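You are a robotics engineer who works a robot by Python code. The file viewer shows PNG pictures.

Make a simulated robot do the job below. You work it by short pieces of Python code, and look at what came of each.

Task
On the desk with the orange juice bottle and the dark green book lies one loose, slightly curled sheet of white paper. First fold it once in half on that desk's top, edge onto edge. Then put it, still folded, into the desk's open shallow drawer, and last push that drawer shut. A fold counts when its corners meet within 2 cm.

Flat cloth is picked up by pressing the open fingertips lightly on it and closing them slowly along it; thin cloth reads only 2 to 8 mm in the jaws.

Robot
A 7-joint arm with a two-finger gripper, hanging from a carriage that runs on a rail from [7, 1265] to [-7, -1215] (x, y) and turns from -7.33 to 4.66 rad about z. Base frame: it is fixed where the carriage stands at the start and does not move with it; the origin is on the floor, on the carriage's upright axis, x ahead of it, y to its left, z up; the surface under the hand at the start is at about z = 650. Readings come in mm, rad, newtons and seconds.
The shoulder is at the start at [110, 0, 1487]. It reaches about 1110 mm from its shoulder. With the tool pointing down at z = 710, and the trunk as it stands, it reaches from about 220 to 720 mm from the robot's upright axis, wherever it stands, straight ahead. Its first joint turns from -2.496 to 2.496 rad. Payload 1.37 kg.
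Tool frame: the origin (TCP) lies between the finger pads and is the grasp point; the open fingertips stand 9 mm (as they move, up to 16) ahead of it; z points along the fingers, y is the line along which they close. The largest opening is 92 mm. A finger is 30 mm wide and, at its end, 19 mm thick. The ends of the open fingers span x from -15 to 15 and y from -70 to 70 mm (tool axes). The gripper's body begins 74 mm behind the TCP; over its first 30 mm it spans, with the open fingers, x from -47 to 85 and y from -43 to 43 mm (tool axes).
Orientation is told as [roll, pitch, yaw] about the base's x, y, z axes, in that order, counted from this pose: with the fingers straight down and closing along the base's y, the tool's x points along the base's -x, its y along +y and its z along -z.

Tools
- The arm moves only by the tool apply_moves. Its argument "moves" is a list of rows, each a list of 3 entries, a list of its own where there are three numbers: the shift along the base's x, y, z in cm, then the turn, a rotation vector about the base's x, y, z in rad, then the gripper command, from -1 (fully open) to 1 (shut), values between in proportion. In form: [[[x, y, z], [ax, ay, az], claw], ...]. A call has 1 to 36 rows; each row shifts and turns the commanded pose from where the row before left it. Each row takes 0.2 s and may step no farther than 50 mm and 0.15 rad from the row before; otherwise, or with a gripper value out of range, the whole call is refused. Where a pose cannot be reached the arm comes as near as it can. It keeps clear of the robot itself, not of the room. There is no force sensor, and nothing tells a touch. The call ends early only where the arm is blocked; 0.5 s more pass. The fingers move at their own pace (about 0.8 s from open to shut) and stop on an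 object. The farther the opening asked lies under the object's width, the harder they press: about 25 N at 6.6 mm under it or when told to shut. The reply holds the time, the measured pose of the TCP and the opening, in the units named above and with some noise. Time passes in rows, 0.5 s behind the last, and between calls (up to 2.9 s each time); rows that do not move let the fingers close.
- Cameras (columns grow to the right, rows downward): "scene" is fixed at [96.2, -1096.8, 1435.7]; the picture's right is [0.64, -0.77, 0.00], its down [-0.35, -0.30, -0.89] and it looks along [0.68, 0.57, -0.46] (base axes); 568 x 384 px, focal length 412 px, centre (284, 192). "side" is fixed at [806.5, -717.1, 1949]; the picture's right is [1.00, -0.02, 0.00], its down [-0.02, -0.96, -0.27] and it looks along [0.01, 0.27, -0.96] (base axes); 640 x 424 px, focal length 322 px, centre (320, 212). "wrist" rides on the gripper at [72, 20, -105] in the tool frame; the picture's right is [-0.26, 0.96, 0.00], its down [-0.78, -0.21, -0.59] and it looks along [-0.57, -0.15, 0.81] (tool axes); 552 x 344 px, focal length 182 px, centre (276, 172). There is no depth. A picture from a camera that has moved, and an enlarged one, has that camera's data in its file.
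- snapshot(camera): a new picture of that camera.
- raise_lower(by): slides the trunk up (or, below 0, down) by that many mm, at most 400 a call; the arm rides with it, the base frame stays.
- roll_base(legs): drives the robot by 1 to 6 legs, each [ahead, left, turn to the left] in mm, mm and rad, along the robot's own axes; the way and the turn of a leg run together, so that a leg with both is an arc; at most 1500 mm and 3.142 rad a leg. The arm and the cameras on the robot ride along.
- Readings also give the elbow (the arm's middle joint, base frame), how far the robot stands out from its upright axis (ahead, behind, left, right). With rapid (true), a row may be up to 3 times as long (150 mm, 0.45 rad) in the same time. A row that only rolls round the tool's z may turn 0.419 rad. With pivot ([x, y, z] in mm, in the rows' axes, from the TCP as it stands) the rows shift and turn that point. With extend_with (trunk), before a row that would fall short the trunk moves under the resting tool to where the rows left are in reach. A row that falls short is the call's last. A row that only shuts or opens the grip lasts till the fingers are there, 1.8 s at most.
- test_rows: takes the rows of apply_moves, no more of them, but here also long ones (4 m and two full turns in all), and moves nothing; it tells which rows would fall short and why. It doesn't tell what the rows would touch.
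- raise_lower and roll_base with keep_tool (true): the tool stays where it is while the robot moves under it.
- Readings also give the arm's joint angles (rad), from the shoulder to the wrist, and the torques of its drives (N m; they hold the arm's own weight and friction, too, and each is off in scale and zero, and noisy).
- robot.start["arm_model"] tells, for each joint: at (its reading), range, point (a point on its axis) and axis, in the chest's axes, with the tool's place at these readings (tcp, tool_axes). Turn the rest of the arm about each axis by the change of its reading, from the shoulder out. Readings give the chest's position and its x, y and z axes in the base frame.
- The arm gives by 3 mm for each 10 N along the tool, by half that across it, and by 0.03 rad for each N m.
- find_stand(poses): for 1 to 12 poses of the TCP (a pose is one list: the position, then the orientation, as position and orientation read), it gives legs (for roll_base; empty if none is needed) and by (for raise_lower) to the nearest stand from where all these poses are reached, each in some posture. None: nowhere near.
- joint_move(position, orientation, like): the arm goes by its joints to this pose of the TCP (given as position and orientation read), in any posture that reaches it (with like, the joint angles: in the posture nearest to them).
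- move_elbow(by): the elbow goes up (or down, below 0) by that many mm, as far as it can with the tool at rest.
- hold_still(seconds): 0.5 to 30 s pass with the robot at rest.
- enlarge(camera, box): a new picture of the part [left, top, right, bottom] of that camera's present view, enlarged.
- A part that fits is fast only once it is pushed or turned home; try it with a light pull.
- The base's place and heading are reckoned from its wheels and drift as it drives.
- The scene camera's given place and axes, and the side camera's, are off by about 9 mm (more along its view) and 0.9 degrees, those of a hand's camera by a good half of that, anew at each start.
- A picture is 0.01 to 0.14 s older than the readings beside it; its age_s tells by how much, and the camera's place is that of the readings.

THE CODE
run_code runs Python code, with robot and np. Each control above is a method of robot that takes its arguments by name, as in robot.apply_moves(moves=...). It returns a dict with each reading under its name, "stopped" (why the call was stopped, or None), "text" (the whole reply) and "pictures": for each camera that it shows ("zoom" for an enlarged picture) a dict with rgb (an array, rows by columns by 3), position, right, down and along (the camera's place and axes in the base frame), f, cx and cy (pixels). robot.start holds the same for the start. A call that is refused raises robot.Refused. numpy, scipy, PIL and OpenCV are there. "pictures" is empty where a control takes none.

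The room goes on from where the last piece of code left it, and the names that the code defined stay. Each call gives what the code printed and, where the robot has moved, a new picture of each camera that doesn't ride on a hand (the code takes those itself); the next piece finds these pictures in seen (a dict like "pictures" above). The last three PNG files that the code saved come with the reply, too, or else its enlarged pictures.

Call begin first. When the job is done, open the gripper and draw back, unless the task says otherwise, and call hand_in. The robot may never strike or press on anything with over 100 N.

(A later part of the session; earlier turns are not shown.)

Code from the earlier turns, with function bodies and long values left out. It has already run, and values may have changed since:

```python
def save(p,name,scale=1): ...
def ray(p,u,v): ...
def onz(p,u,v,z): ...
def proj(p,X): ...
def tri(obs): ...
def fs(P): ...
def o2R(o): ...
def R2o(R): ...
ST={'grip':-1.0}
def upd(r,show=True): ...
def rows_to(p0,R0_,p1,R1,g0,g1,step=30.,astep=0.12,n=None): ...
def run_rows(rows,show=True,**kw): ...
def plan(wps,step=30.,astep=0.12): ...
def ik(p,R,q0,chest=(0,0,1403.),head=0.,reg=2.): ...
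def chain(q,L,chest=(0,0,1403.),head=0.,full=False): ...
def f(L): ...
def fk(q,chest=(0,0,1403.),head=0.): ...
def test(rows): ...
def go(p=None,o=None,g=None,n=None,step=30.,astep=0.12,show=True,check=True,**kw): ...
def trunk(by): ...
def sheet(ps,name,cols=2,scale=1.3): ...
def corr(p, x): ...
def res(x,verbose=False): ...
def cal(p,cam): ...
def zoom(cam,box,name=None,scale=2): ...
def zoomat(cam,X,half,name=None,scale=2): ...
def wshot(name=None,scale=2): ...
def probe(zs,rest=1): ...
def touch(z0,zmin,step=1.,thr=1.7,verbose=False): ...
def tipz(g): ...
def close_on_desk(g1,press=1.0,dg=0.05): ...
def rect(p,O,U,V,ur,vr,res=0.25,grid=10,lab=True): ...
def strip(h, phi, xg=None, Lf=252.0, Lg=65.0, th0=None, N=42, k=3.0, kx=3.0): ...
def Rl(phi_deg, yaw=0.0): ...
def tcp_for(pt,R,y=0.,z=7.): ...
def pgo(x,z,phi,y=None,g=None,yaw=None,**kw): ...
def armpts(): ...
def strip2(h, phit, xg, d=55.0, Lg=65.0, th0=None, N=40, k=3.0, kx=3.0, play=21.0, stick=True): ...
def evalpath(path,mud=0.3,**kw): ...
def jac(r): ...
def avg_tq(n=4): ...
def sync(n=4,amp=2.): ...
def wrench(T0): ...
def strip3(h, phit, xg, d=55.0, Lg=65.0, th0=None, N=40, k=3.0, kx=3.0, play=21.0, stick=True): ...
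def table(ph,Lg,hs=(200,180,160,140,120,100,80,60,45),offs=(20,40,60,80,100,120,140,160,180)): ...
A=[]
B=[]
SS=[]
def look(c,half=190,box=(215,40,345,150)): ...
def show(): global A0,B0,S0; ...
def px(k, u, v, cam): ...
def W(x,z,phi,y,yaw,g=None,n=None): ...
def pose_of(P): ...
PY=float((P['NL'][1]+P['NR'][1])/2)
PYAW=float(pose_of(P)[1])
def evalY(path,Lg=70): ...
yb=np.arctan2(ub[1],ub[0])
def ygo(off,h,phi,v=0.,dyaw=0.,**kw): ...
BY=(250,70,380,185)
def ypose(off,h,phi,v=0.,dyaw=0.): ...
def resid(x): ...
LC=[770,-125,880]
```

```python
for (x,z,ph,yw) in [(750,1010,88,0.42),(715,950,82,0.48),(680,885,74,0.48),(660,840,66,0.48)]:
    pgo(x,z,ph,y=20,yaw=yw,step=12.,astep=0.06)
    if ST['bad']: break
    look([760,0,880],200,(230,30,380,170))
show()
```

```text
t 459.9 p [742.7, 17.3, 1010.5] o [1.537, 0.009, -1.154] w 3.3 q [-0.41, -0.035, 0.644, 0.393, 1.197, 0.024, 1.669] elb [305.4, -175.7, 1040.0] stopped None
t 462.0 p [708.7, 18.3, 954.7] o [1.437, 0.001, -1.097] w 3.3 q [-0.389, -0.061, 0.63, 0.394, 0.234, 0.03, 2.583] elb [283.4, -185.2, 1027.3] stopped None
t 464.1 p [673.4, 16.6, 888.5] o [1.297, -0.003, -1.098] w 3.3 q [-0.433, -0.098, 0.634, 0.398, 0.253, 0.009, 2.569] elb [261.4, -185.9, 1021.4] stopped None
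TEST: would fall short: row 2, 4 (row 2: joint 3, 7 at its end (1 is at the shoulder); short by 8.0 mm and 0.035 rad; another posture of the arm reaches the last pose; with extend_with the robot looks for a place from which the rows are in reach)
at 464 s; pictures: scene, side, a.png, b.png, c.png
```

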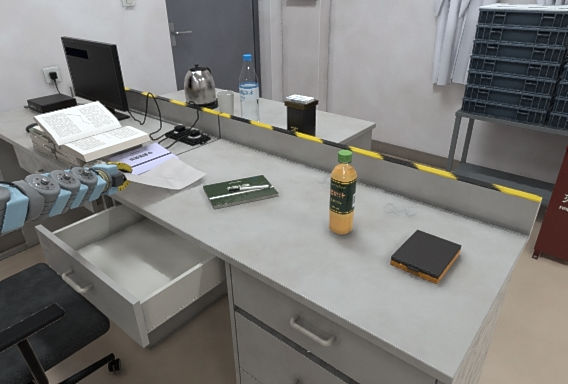

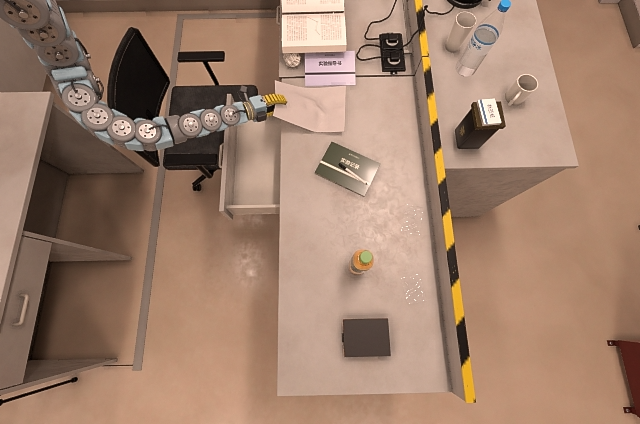

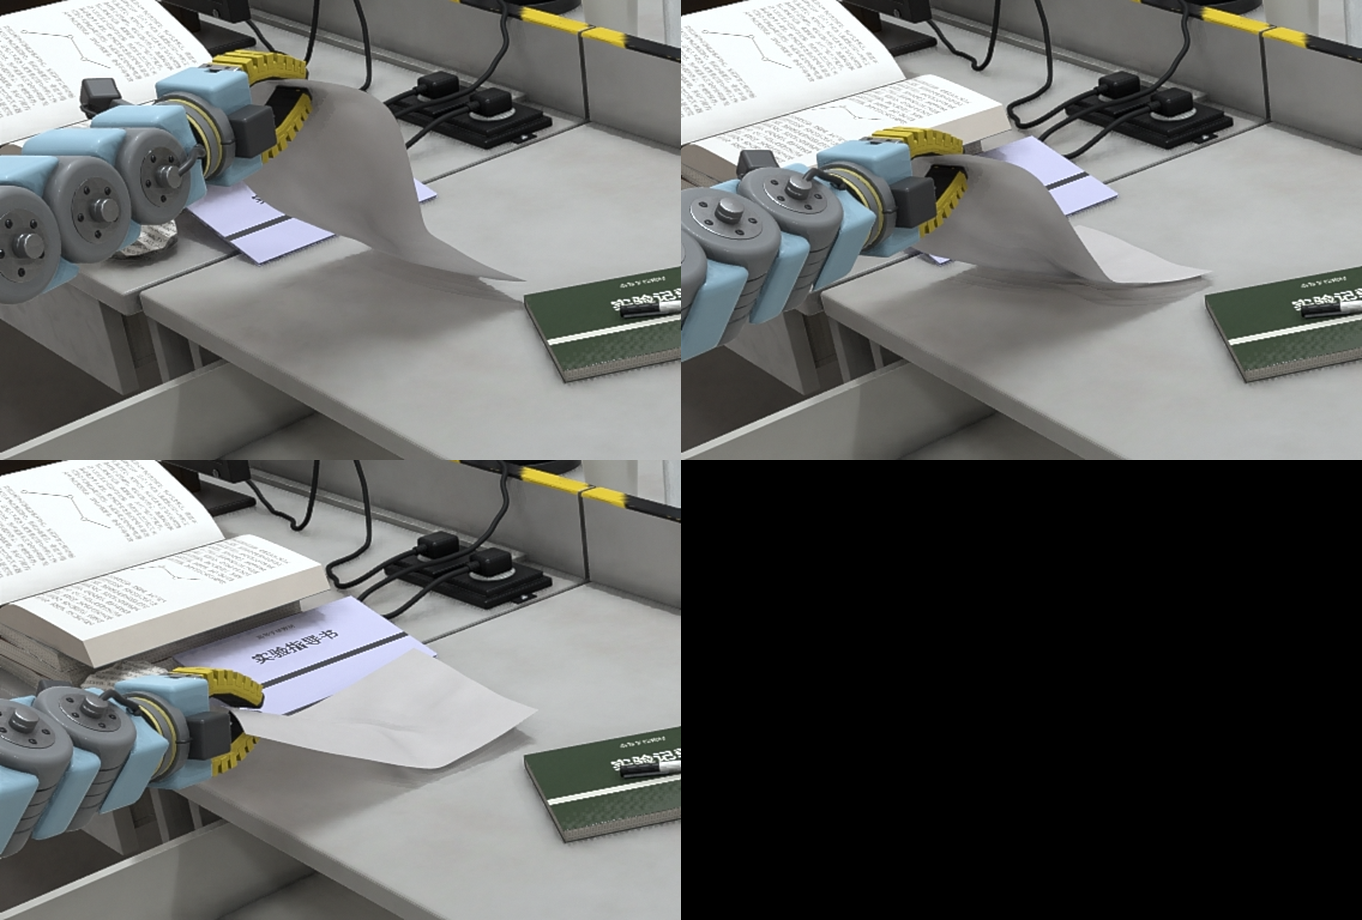

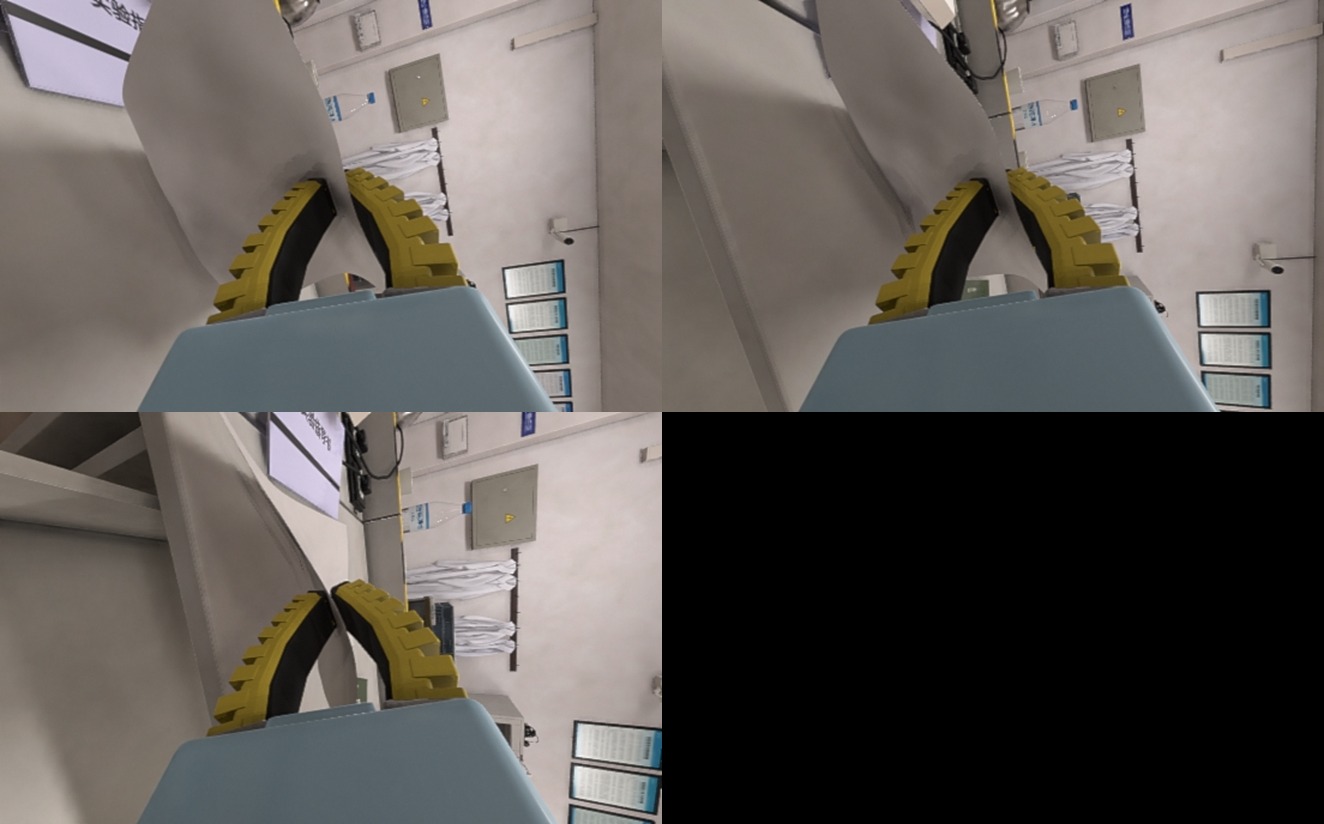

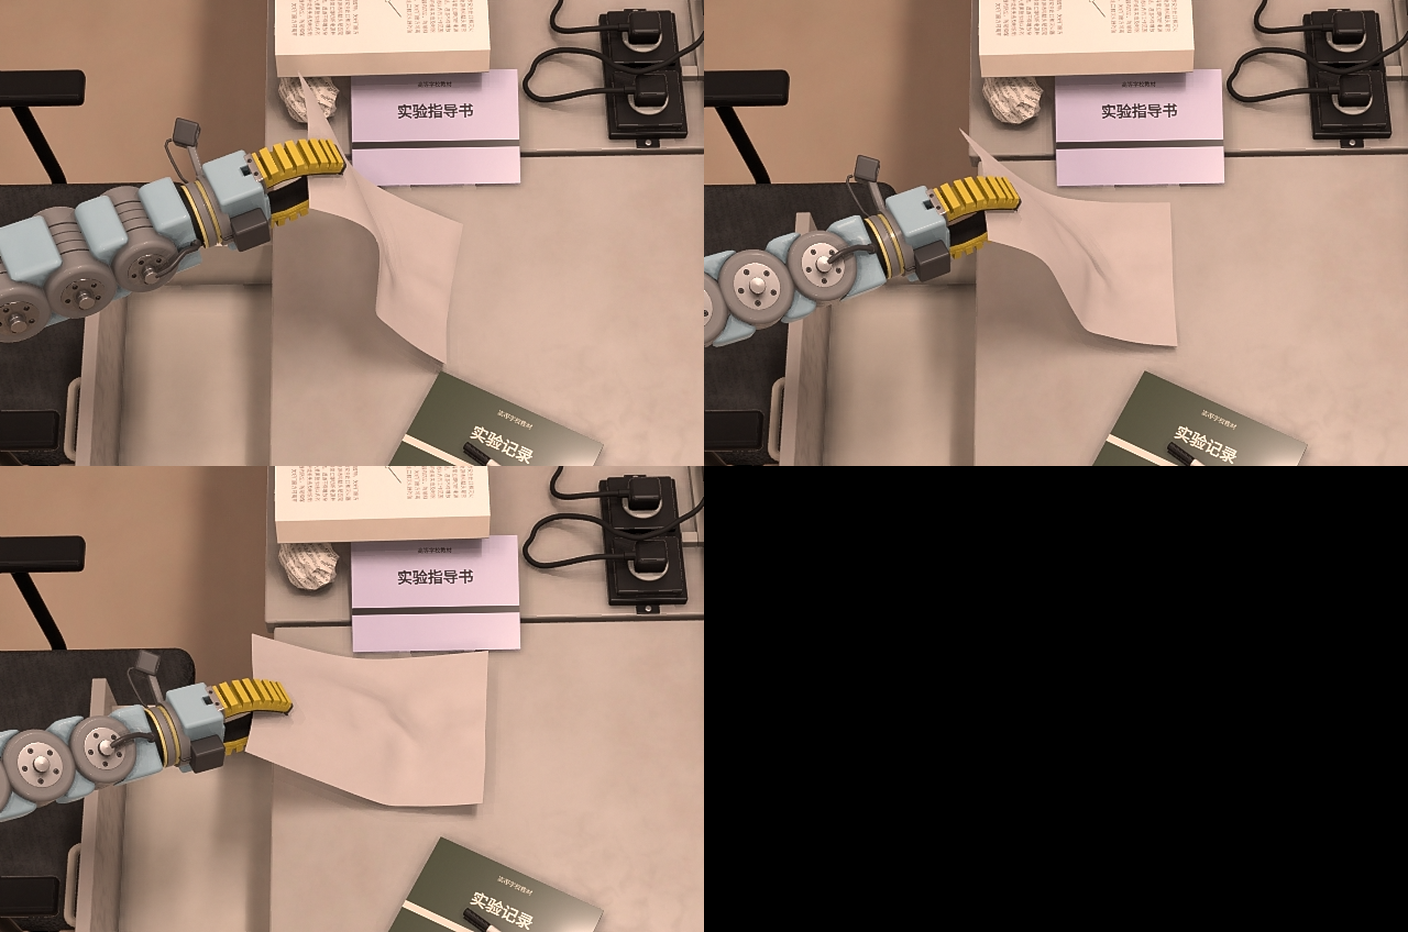

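```python
go(g=-0.5,n=6)
look([760,0,850],170,(230,30,380,170))
print(test(plan([W(620,875,70,-10,0.3)])))
pgo(620,875,70,y=-10,yaw=0.3,step=12.,astep=0.06)
look([760,0,850],170,(230,30,380,170))
show()
```

```text
t 465.9 p [673.7, 16.9, 888.7] o [1.295, -0.001, -1.098] w 70.0 q [-0.435, -0.098, 0.635, 0.398, 0.255, 0.007, 2.573] elb [261.3, -188.2, 1021.0] stopped None
every row is in reach
t 468.1 p [614.1, -13.2, 879.2] o [1.227, 0.001, -1.279] w 70.0 q [-0.087, -0.113, 0.564, 0.506, 0.314, -0.099, 2.335] elb [186.5, -180.6, 998.3] stopped None
at 468 s; pictures: scene, side, a.png, b.png, c.png
```

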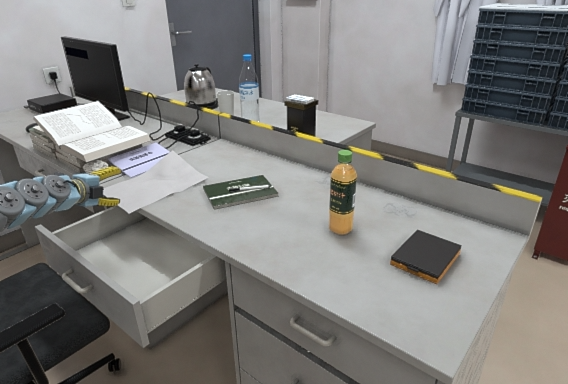

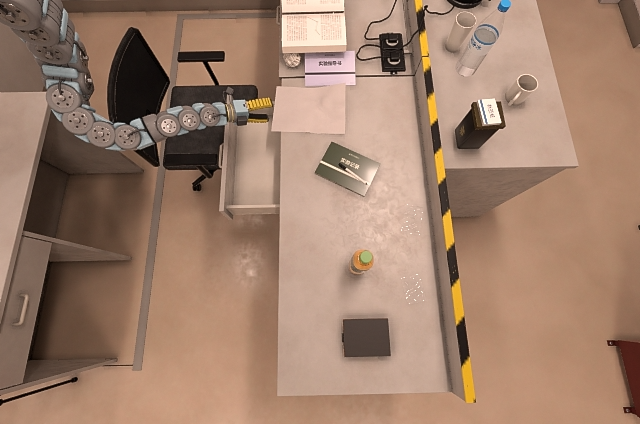

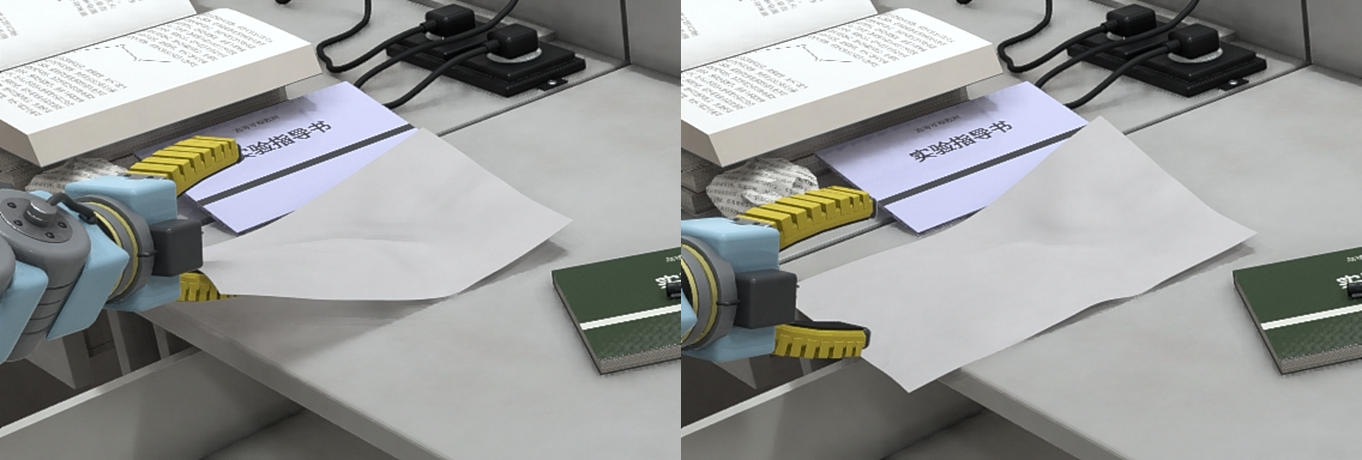

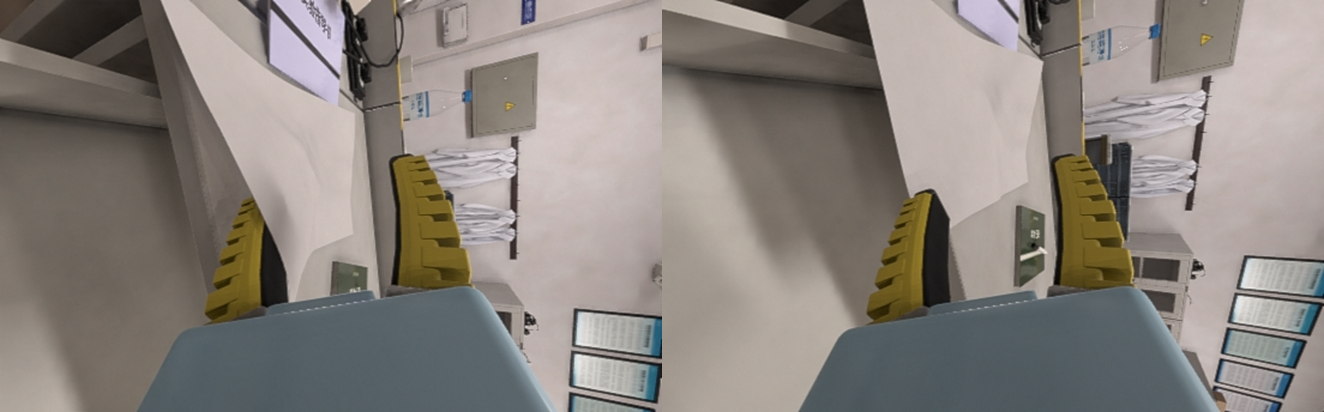

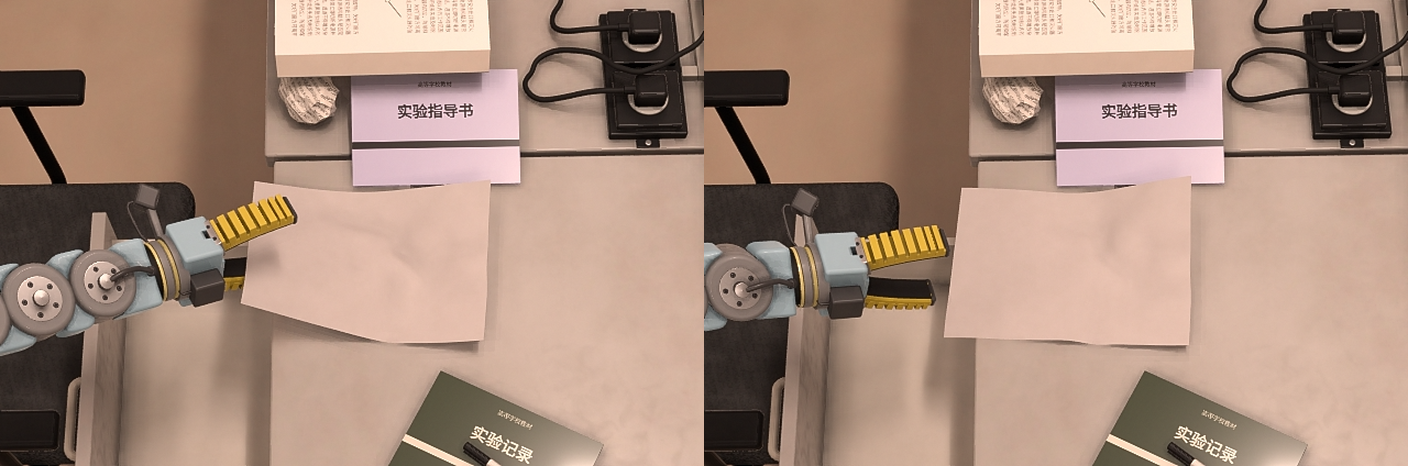

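```python
pgo(620,930,60,y=20,yaw=0.0,step=20.,astep=0.1)
print(np.array(armpts()).round())
z1=zoomat('scene',[780,25,810],130,'z1.png'); z2=zoomat('side',[780,25,805],140,'z2.png'); w=wshot('w.png')
```

```text
t 469.8 p [614.1, 19.2, 935.2] o [1.052, -0.002, -1.574] w 70.0 q [-0.044, -0.07, 0.408, 0.634, 0.206, -0.405, 2.307] elb [221.3, -110.3, 991.3] stopped None
[[ 110.   -0. 1454.]
 [ 110.   -0. 1370.]
 [ 105.   -1. 1301.]
 [  96.   -1. 1234.]
 [  81.   -2. 1167.]
 [  70.  -29. 1106.]
 [  62.  -79. 1060.]
 [  95. -118. 1015.]
 [ 157. -130.  988.]
 [ 222. -111.  989.]
 [ 266.  -68. 1019.]
 [ 306.  -30. 1045.]
 [ 365.    3. 1054.]
 [ 429.   21. 1040.]
 [ 481.   21. 1011.]]
at 470 s; pictures: scene, side, z1.png, z2.png, w.png
```

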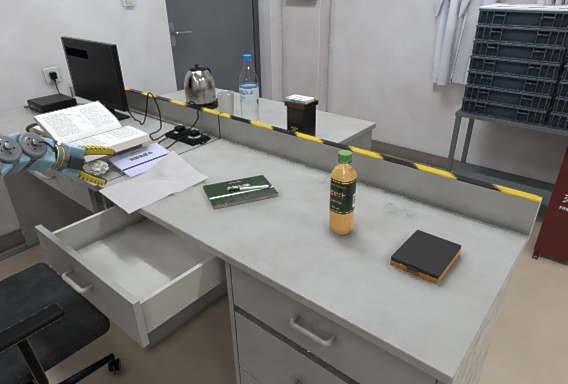

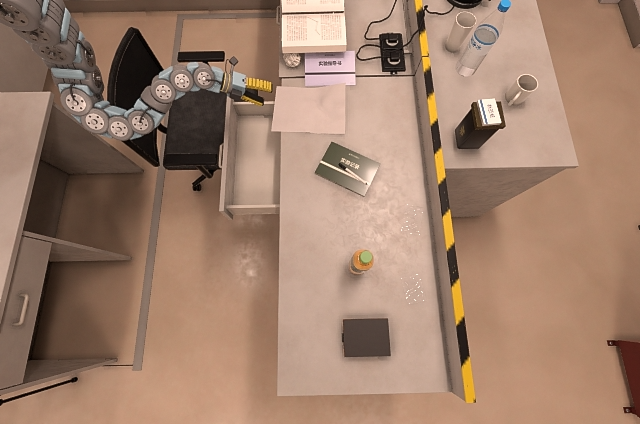

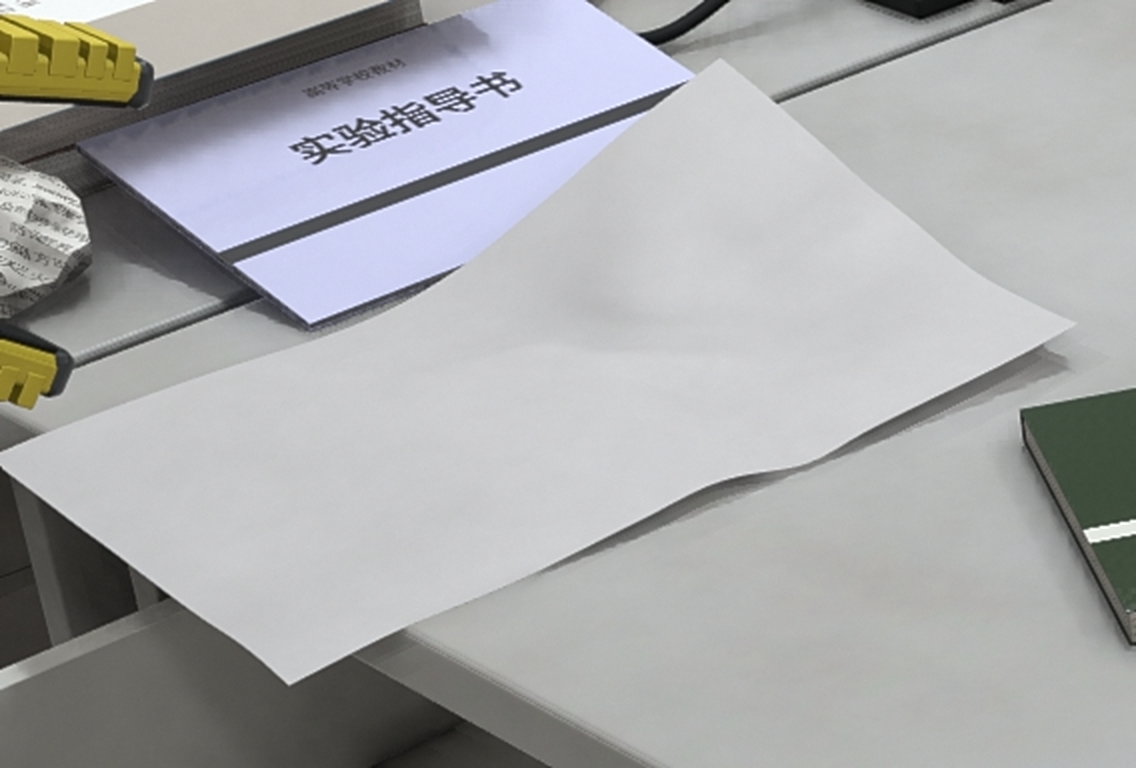

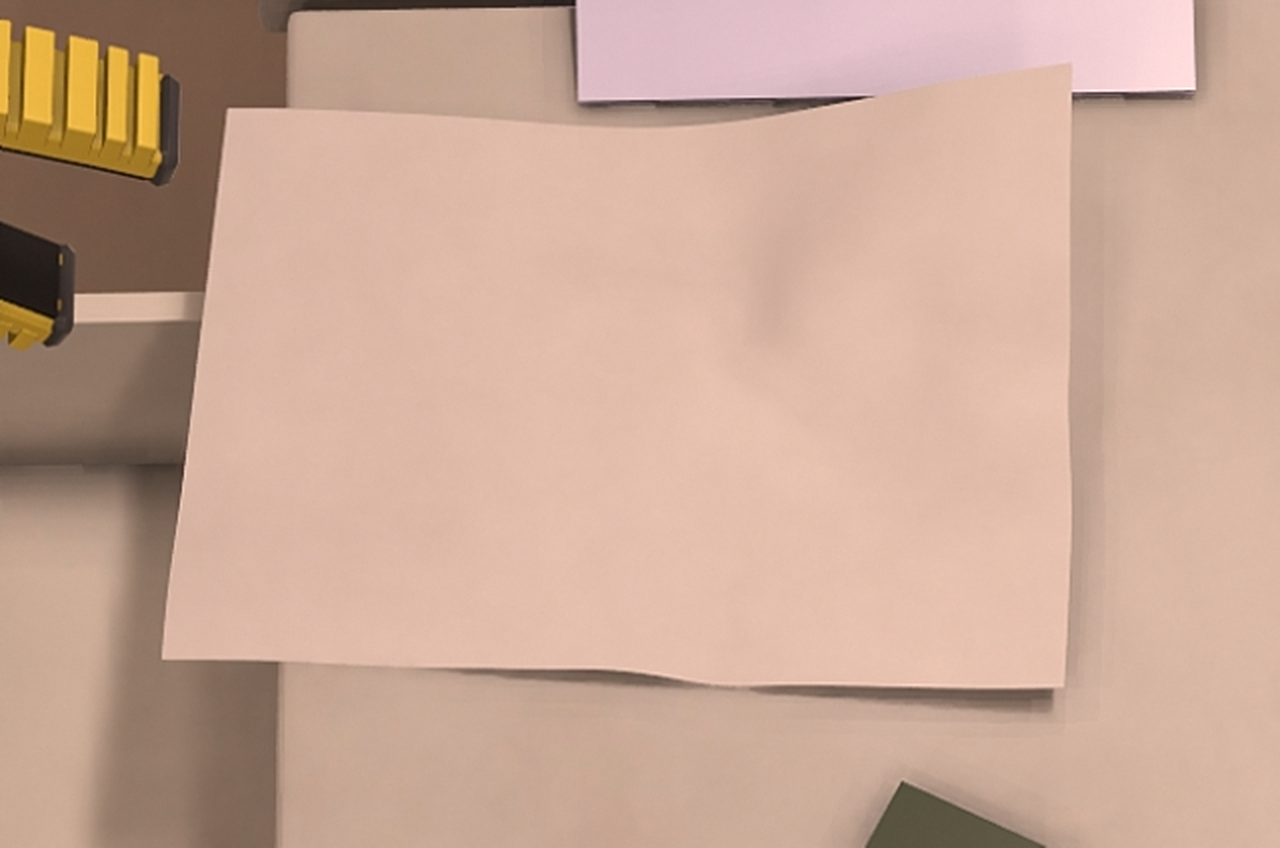

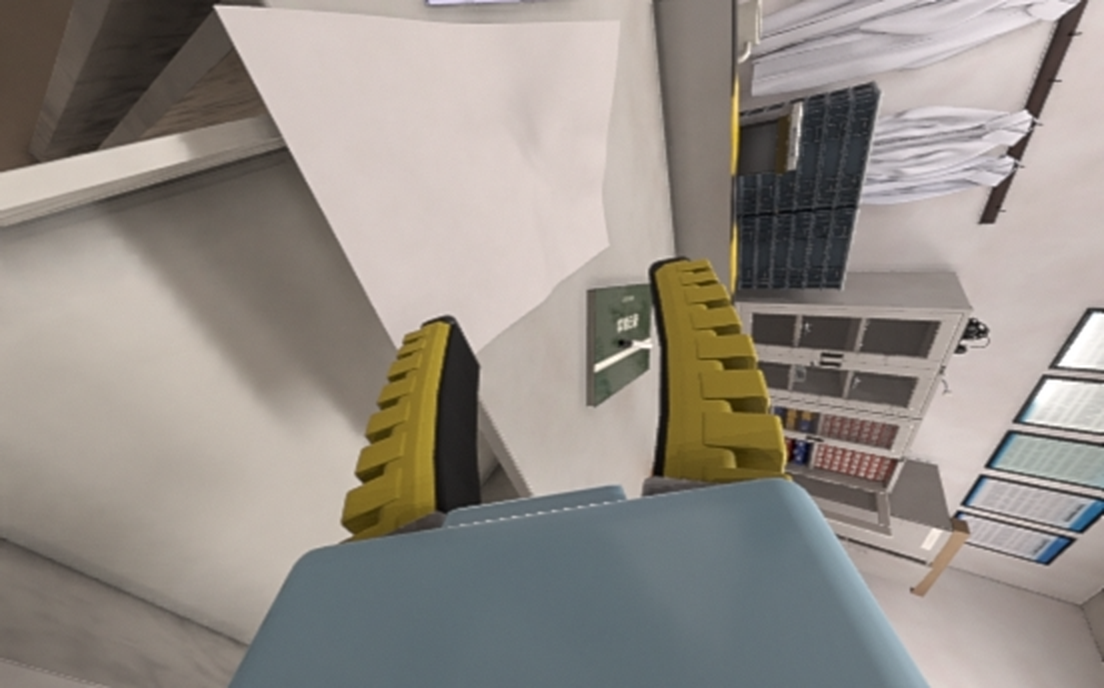

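```python
def T2(a,b): return tri([(z1,a[0]/2,a[1]/2),(z2,b[0]/2,b[1]/2)])
for n,a,b in [('NL',(0,458),(228,108)),('NR',(289,685),(163,659)),('FL',(720,58),(1072,63)),('FR',(1076,323),(1064,687)),('kinkR',(805,463),(722,686)),('bumpR',(715,482),(620,670))]:
    print(n,T2(a,b))
from scipy.optimize import minimize
def loop(Lgb,kinks,N=60,L=297.,th0=None,verbose=False):
    ds=L/N; k0=np.zeros(N-1); s=(np.arange(1,N))*ds   # s from the bottom layer's edge
    for sk,ang,wd in kinks:
        g=np.exp(-0.5*((s-sk)/wd)**2); k0+=np.radians(ang)*g/g.sum()
    B=Lgb**3; kp=50.
    def E(x):
        z0=x[0]*100; th=x[1:]
        z=z0+np.r_[0,np.cumsum(np.sin(th))]*ds
        w=np.r_[.5,np.ones(N-1),.5]*ds
        d=np.diff(th)-k0; pen=np.minimum(z,0)
        e=0.5*B/ds*(d**2).sum()+(w*z).sum()+0.5*kp*(pen**2).sum()
        gz=w+kp*pen; G=np.cumsum(gz[::-1])[::-1]
        g=G[1:]*np.cos(th)*ds; g[1:]+=B/ds*d; g[:-1]-=B/ds*d
        return e/1e4,np.r_[G[0]*100,g]/1e4
    sm=(np.arange(N)+.5)*ds
    if th0 is None: th0=np.interp(sm,[0,60,150,230,297],[0,0,1.9,3.7,4.0])
    r=minimize(E,np.r_[0,th0],jac=True,method='L-BFGS-B',options=dict(maxiter=20000,maxfun=50000,ftol=1e-14,gtol=1e-8))
    th=r.x[1:]; X=np.r_[0,np.cumsum(np.cos(th))]*ds; Z=r.x[0]*100+np.r_[0,np.cumsum(np.sin(th))]*ds
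    return X,Z,th
for Lgb in (60,65,70,75):
    for name,k in [('none',[]),('35@110',[(110,35,12)]),('35@187',[(187,35,12)]),('35@187+30@148',[(187,35,12),(148,30,6)]),('35@187+60@148',[(187,35,12),(148,60,6)])]:
        X,Z,th=loop(Lgb,k)
        st=th[-1]>2
        print(Lgb,name,'stable' if st else 'opens', (f'H {Z.max():.0f} top s {297-Z.argmax()*4.95:.0f} apex s {297-X.argmax()*4.95:.0f} tip x {X[-1]:.0f} z {Z[-1]:.0f} z0 {Z[0]:.0f}') if st else '')
```

```text
NL (array([642.6, 154.8, 797.3]), array([1.5, 1.5]))
NR (array([622.1, -51.3, 794.1]), array([0., 0.]))
FL (array([923.1, 118.9, 859.2]), array([0.1, 0.1]))
FR (array([914.7, -79.8, 812.8]), array([0.1, 0.1]))
kinkR (array([804.7, -69.1, 800.1]), array([0.4, 0.4]))
bumpR (array([771.8, -65.6, 805.6]), array([0.4, 0.4]))
60 none opens 
60 35@110 stable H 46 top s 139 apex s 183 tip x -65 z -1 z0 -0
60 35@187 opens 
60 35@187+30@148 stable H 46 top s 94 apex s 134 tip x 43 z -0 z0 -0
60 35@187+60@148 stable H 40 top s 104 apex s 144 tip x 25 z -0 z0 -0
65 none opens 
65 35@110 stable H 50 top s 134 apex s 183 tip x -61 z -1 z0 0
65 35@187 opens 
65 35@187+30@148 opens 
65 35@187+60@148 stable H 42 top s 99 apex s 144 tip x 26 z -0 z0 -0
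70 none opens 
70 35@110 stable H 54 top s 134 apex s 183 tip x -60 z -0 z0 0
70 35@187 opens 
70 35@187+30@148 opens 
70 35@187+60@148 stable H 43 top s 99 apex s 144 tip x 26 z 2 z0 -0
75 none opens 
75 35@110 stable H 57 top s 134 apex s 188 tip x -61 z -0 z0 0
75 35@187 opens 
75 35@187+30@148 opens 
75 35@187+60@148 opens
at 470 s; pictures: none, as the robot has not moved
```

```python
ysh=np.arctan2((118.9-79.8)/2-(154.8-51.3)/2,(923.1+914.7)/2-(642.6+622.1)/2); print(ysh)
cs=np.array([632.4,51.7])+148.5*np.array([np.cos(ysh),np.sin(ysh)]); print(cs)
go(g=-0.6,n=2,show=False)
pgo(700,990,30,y=30,yaw=0.,step=30.,astep=0.12)
R=Rl(0,ysh); qq,e=ik(np.array([cs[0],cs[1],930.]),R,np.array([0,0.35,0,0.2,0,-0.6,1.57]),ST['r']['chest position']); print(qq,e)
o_=[0,0,ysh-np.pi/2]
r=robot.joint_move(position=[float(cs[0]),float(cs[1]),930.],orientation=[float(v) for v in o_],like=[float(v) for v in qq]); upd(r); ST['cp']=ST['p'].copy(); ST['cR']=ST['R'].copy(); sync()
w=wshot('w.png')
```

```text
-0.11190188284469914
[779.971  35.117]
t 472.5 p [694.4, 29.3, 995.1] o [0.525, -0.008, -1.577] w 74.7 q [-0.159, 0.152, 0.396, 0.546, 0.777, -0.658, 2.133] elb [410.3, -88.0, 1103.1] stopped None
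[-0.031  0.353 -0.018  0.242 -0.02  -0.675  1.736] 0.0027547712533450655
t 475.6 p [779.0, 35.5, 930.0] o [0.0, 0.001, -1.686] w 74.7 q [-0.178, 0.353, 0.099, 0.237, 0.11, -0.672, 1.737] elb [554.9, 23.1, 1155.1] stopped None
sync [ 1.025 -0.6   -0.175] [0.526 0.464 0.249] [-0.002 -0.001 -0.   ]
at 478 s; pictures: scene, side, w.png
```

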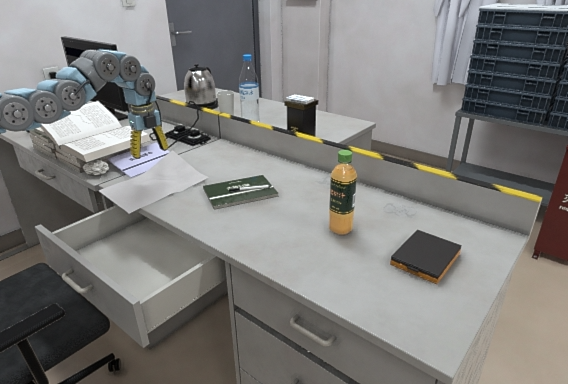

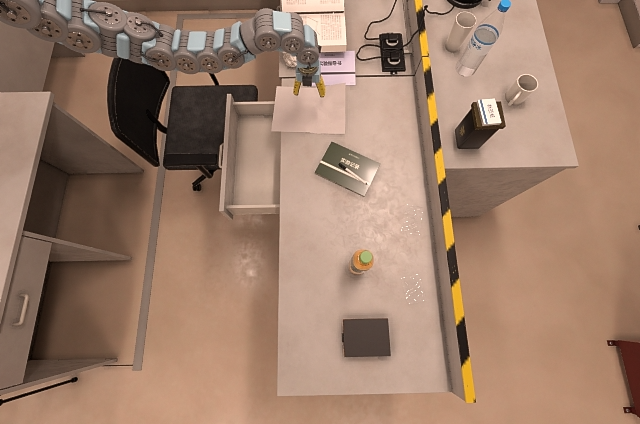

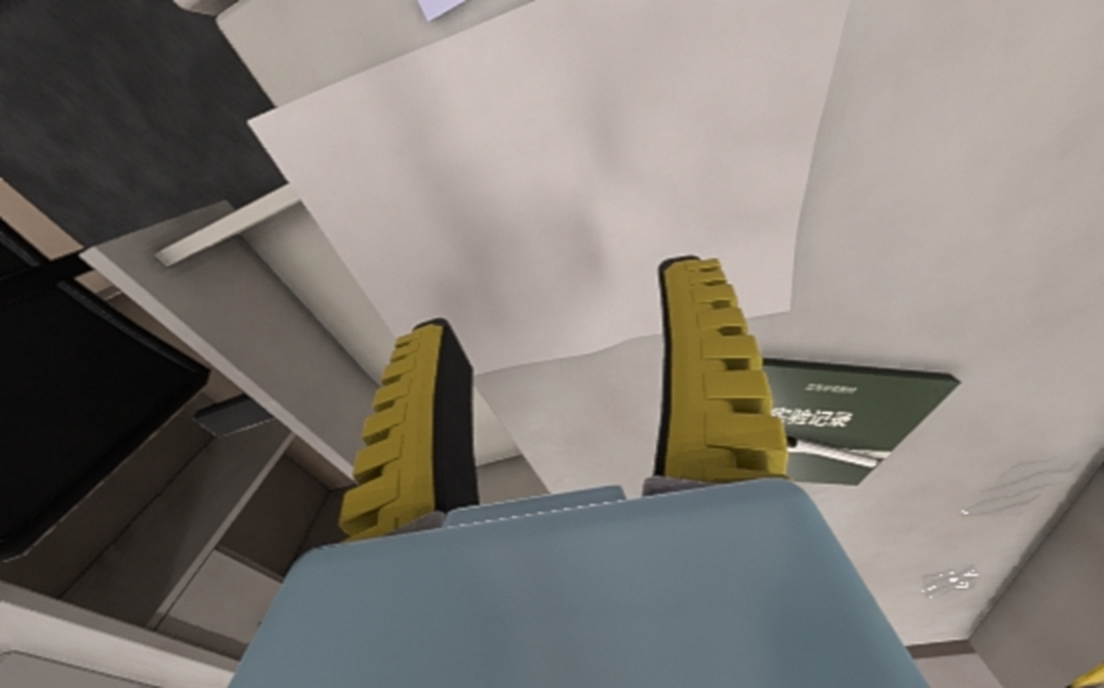

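```python
Rv=lambda yw: Rl(0,yw)
go([cs[0],cs[1],830],Rv(ysh),step=20.)
go([cs[0],cs[1],816],step=5.)
go([cs[0],cs[1],812.8],step=1.6)
print(ST['r']['joint torques'])
LC=[740,25,830]; BX=(230,40,380,170)
look(LC,170,BX)
go([733,28,812.8],step=10.)
look(LC,170,BX)
go([733,28,812.8],Rv(ysh+0.6),astep=0.06)
look(LC,170,BX)
go([733,28,812.8],Rv(ysh+1.2),astep=0.06)
look(LC,170,BX)
show()
```

```text
t 479.4 p [779.6, 32.7, 830.5] o [0.0, -0.001, -1.686] w 74.7 q [-0.178, 0.358, 0.089, 0.14, 0.086, -0.548, 1.714] elb [555.4, 27.4, 1122.6] stopped None
t 481.0 p [779.3, 33.3, 816.2] o [0.001, -0.001, -1.677] w 72.9 q [-0.178, 0.363, 0.086, 0.12, 0.08, -0.525, 1.703] elb [556.0, 27.4, 1120.5] stopped None
t 482.3 p [781.3, 34.8, 815.7] o [0.001, -0.001, -1.677] w 73.5 q [-0.178, 0.367, 0.086, 0.113, 0.077, -0.52, 1.702] elb [557.3, 27.4, 1121.8] stopped None
[-0.42, 12.03, -0.61, -2.02, 0.16, 0.29, -0.03]
t 483.9 p [735.1, 27.7, 815.8] o [0.001, -0.001, -1.677] w 73.2 q [-0.159, 0.271, 0.091, 0.26, 0.129, -0.621, 1.74] elb [509.2, 14.6, 1067.3] stopped None
t 486.6 p [732.6, 27.2, 815.6] o [-0.001, 0.0, -1.079] w 73.6 q [-0.183, 0.271, 0.108, 0.26, 0.155, -0.62, 1.15] elb [503.4, 12.1, 1068.0] stopped None
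t 488.9 p [732.9, 27.4, 815.6] o [0.0, -0.002, -0.486] w 73.6 q [-0.206, 0.271, 0.126, 0.258, 0.18, -0.618, 0.557] elb [503.4, 12.1, 1068.0] stopped None
at 489 s; pictures: scene, side, a.png, b.png, c.png
```

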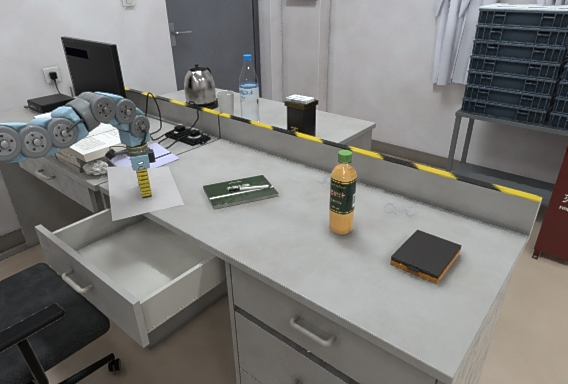

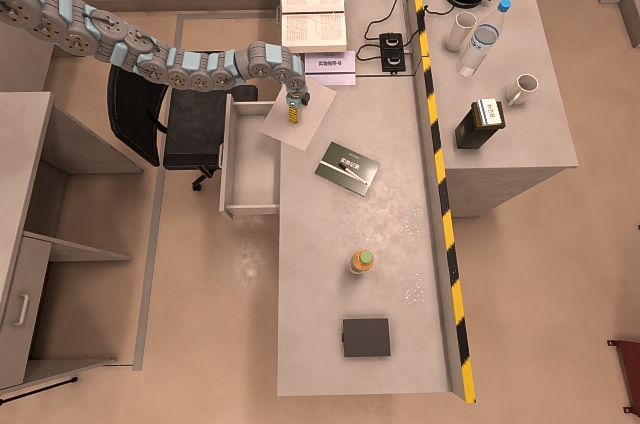

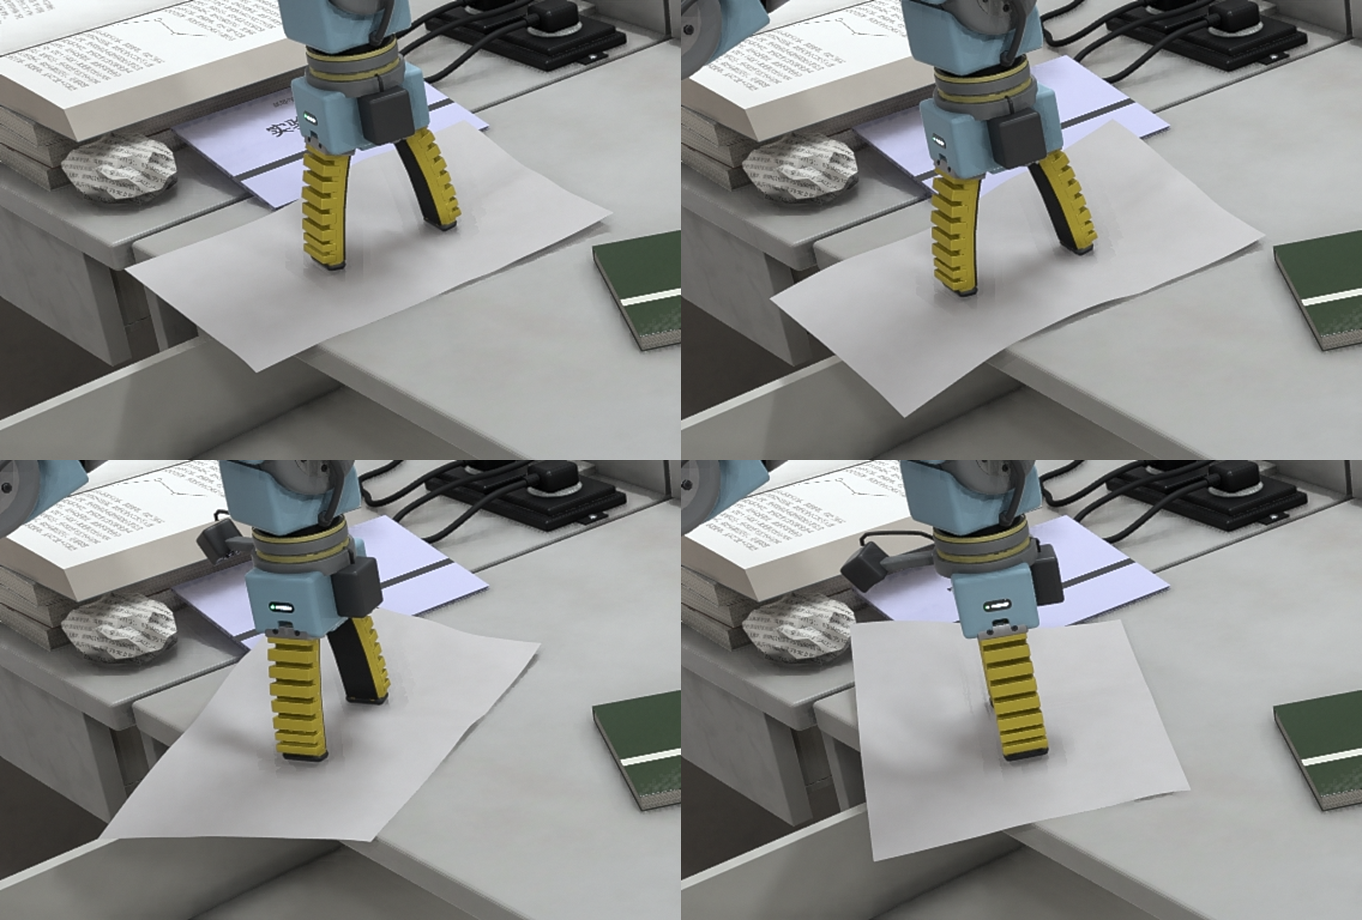

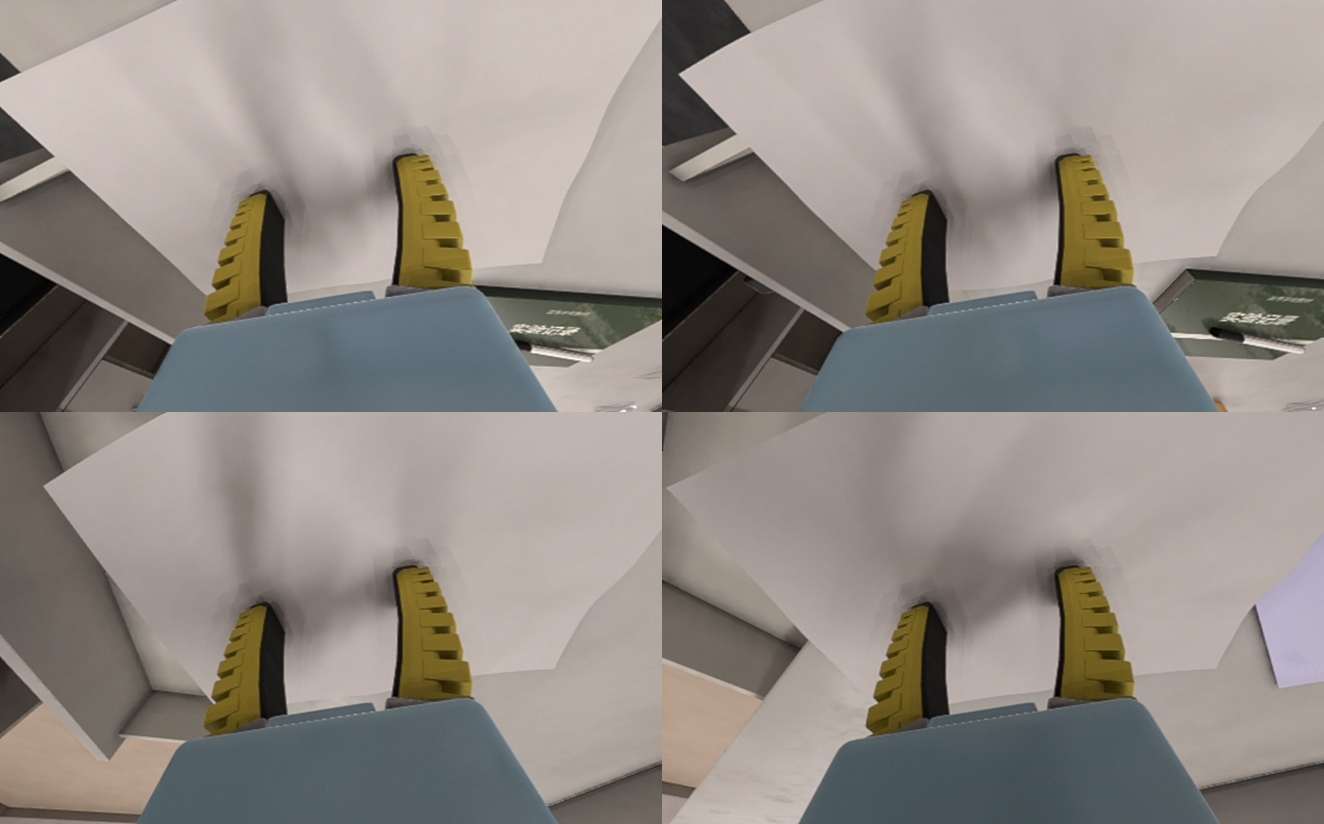

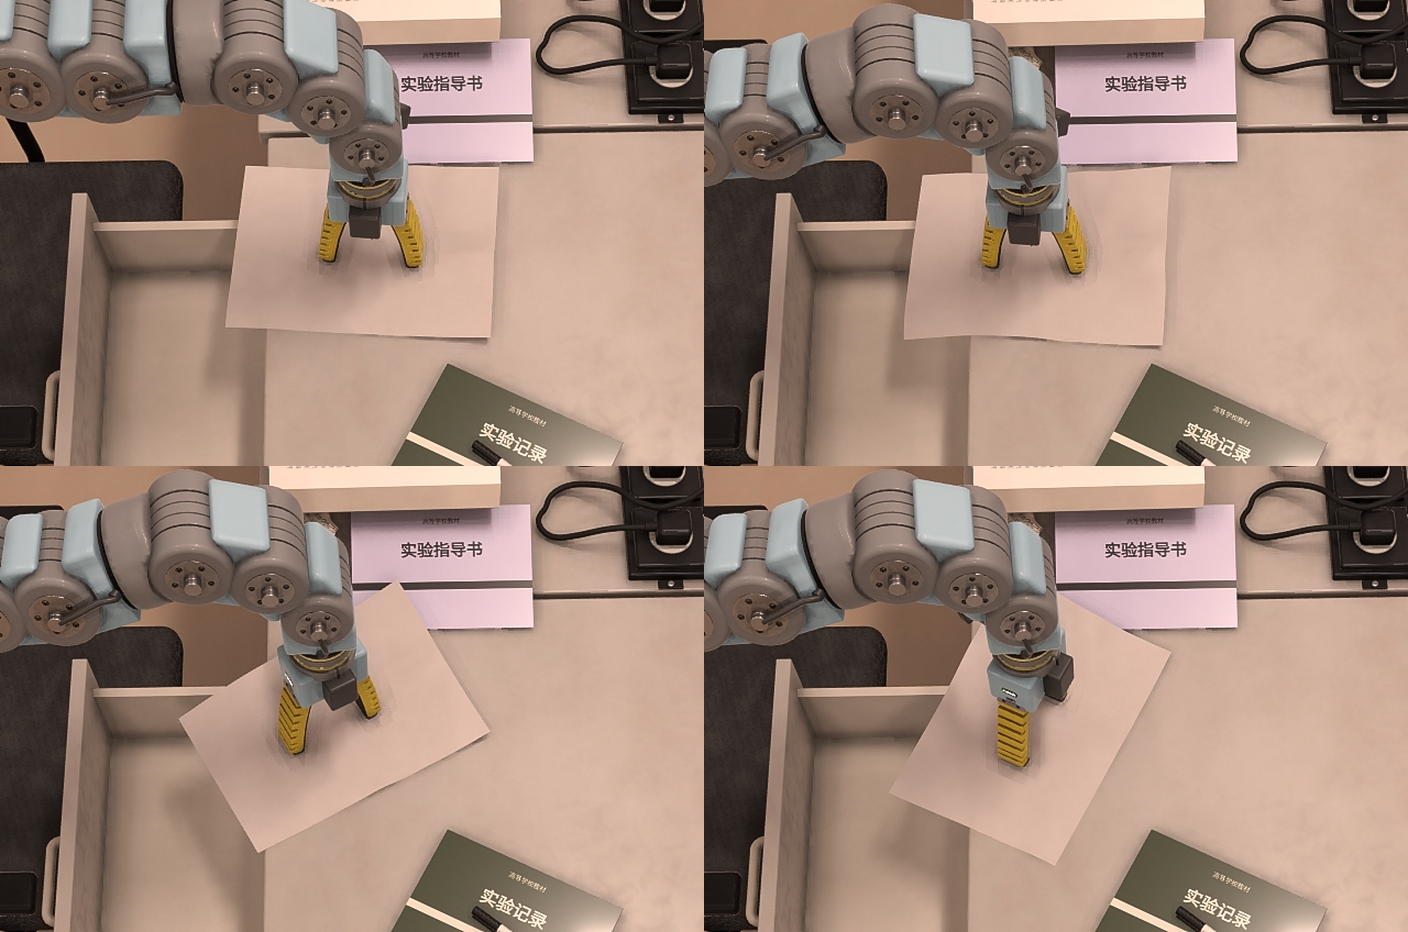

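```python
go([733,28,813.8],n=1,show=False)
for a in (1.3,1.45):
    go([733,28,813.8],Rv(ysh+a),astep=0.05)
    A.append(zoomat('scene',[820,130,805],70)); B.append(wshot()); SS.append(zoom('side',BX))
show()
```

```text
t 490.0 p [732.1, 26.9, 815.7] o [-0.001, 0.0, -0.382] w 73.7 q [-0.208, 0.269, 0.129, 0.26, 0.185, -0.62, 0.454] elb [502.7, 11.0, 1069.8] stopped None
t 491.1 p [732.5, 27.2, 815.7] o [0.0, 0.0, -0.231] w 73.4 q [-0.213, 0.271, 0.133, 0.258, 0.188, -0.618, 0.302] elb [507.3, 13.5, 1069.6] stopped None
at 491 s; pictures: scene, side, a.png, b.png, c.png
```

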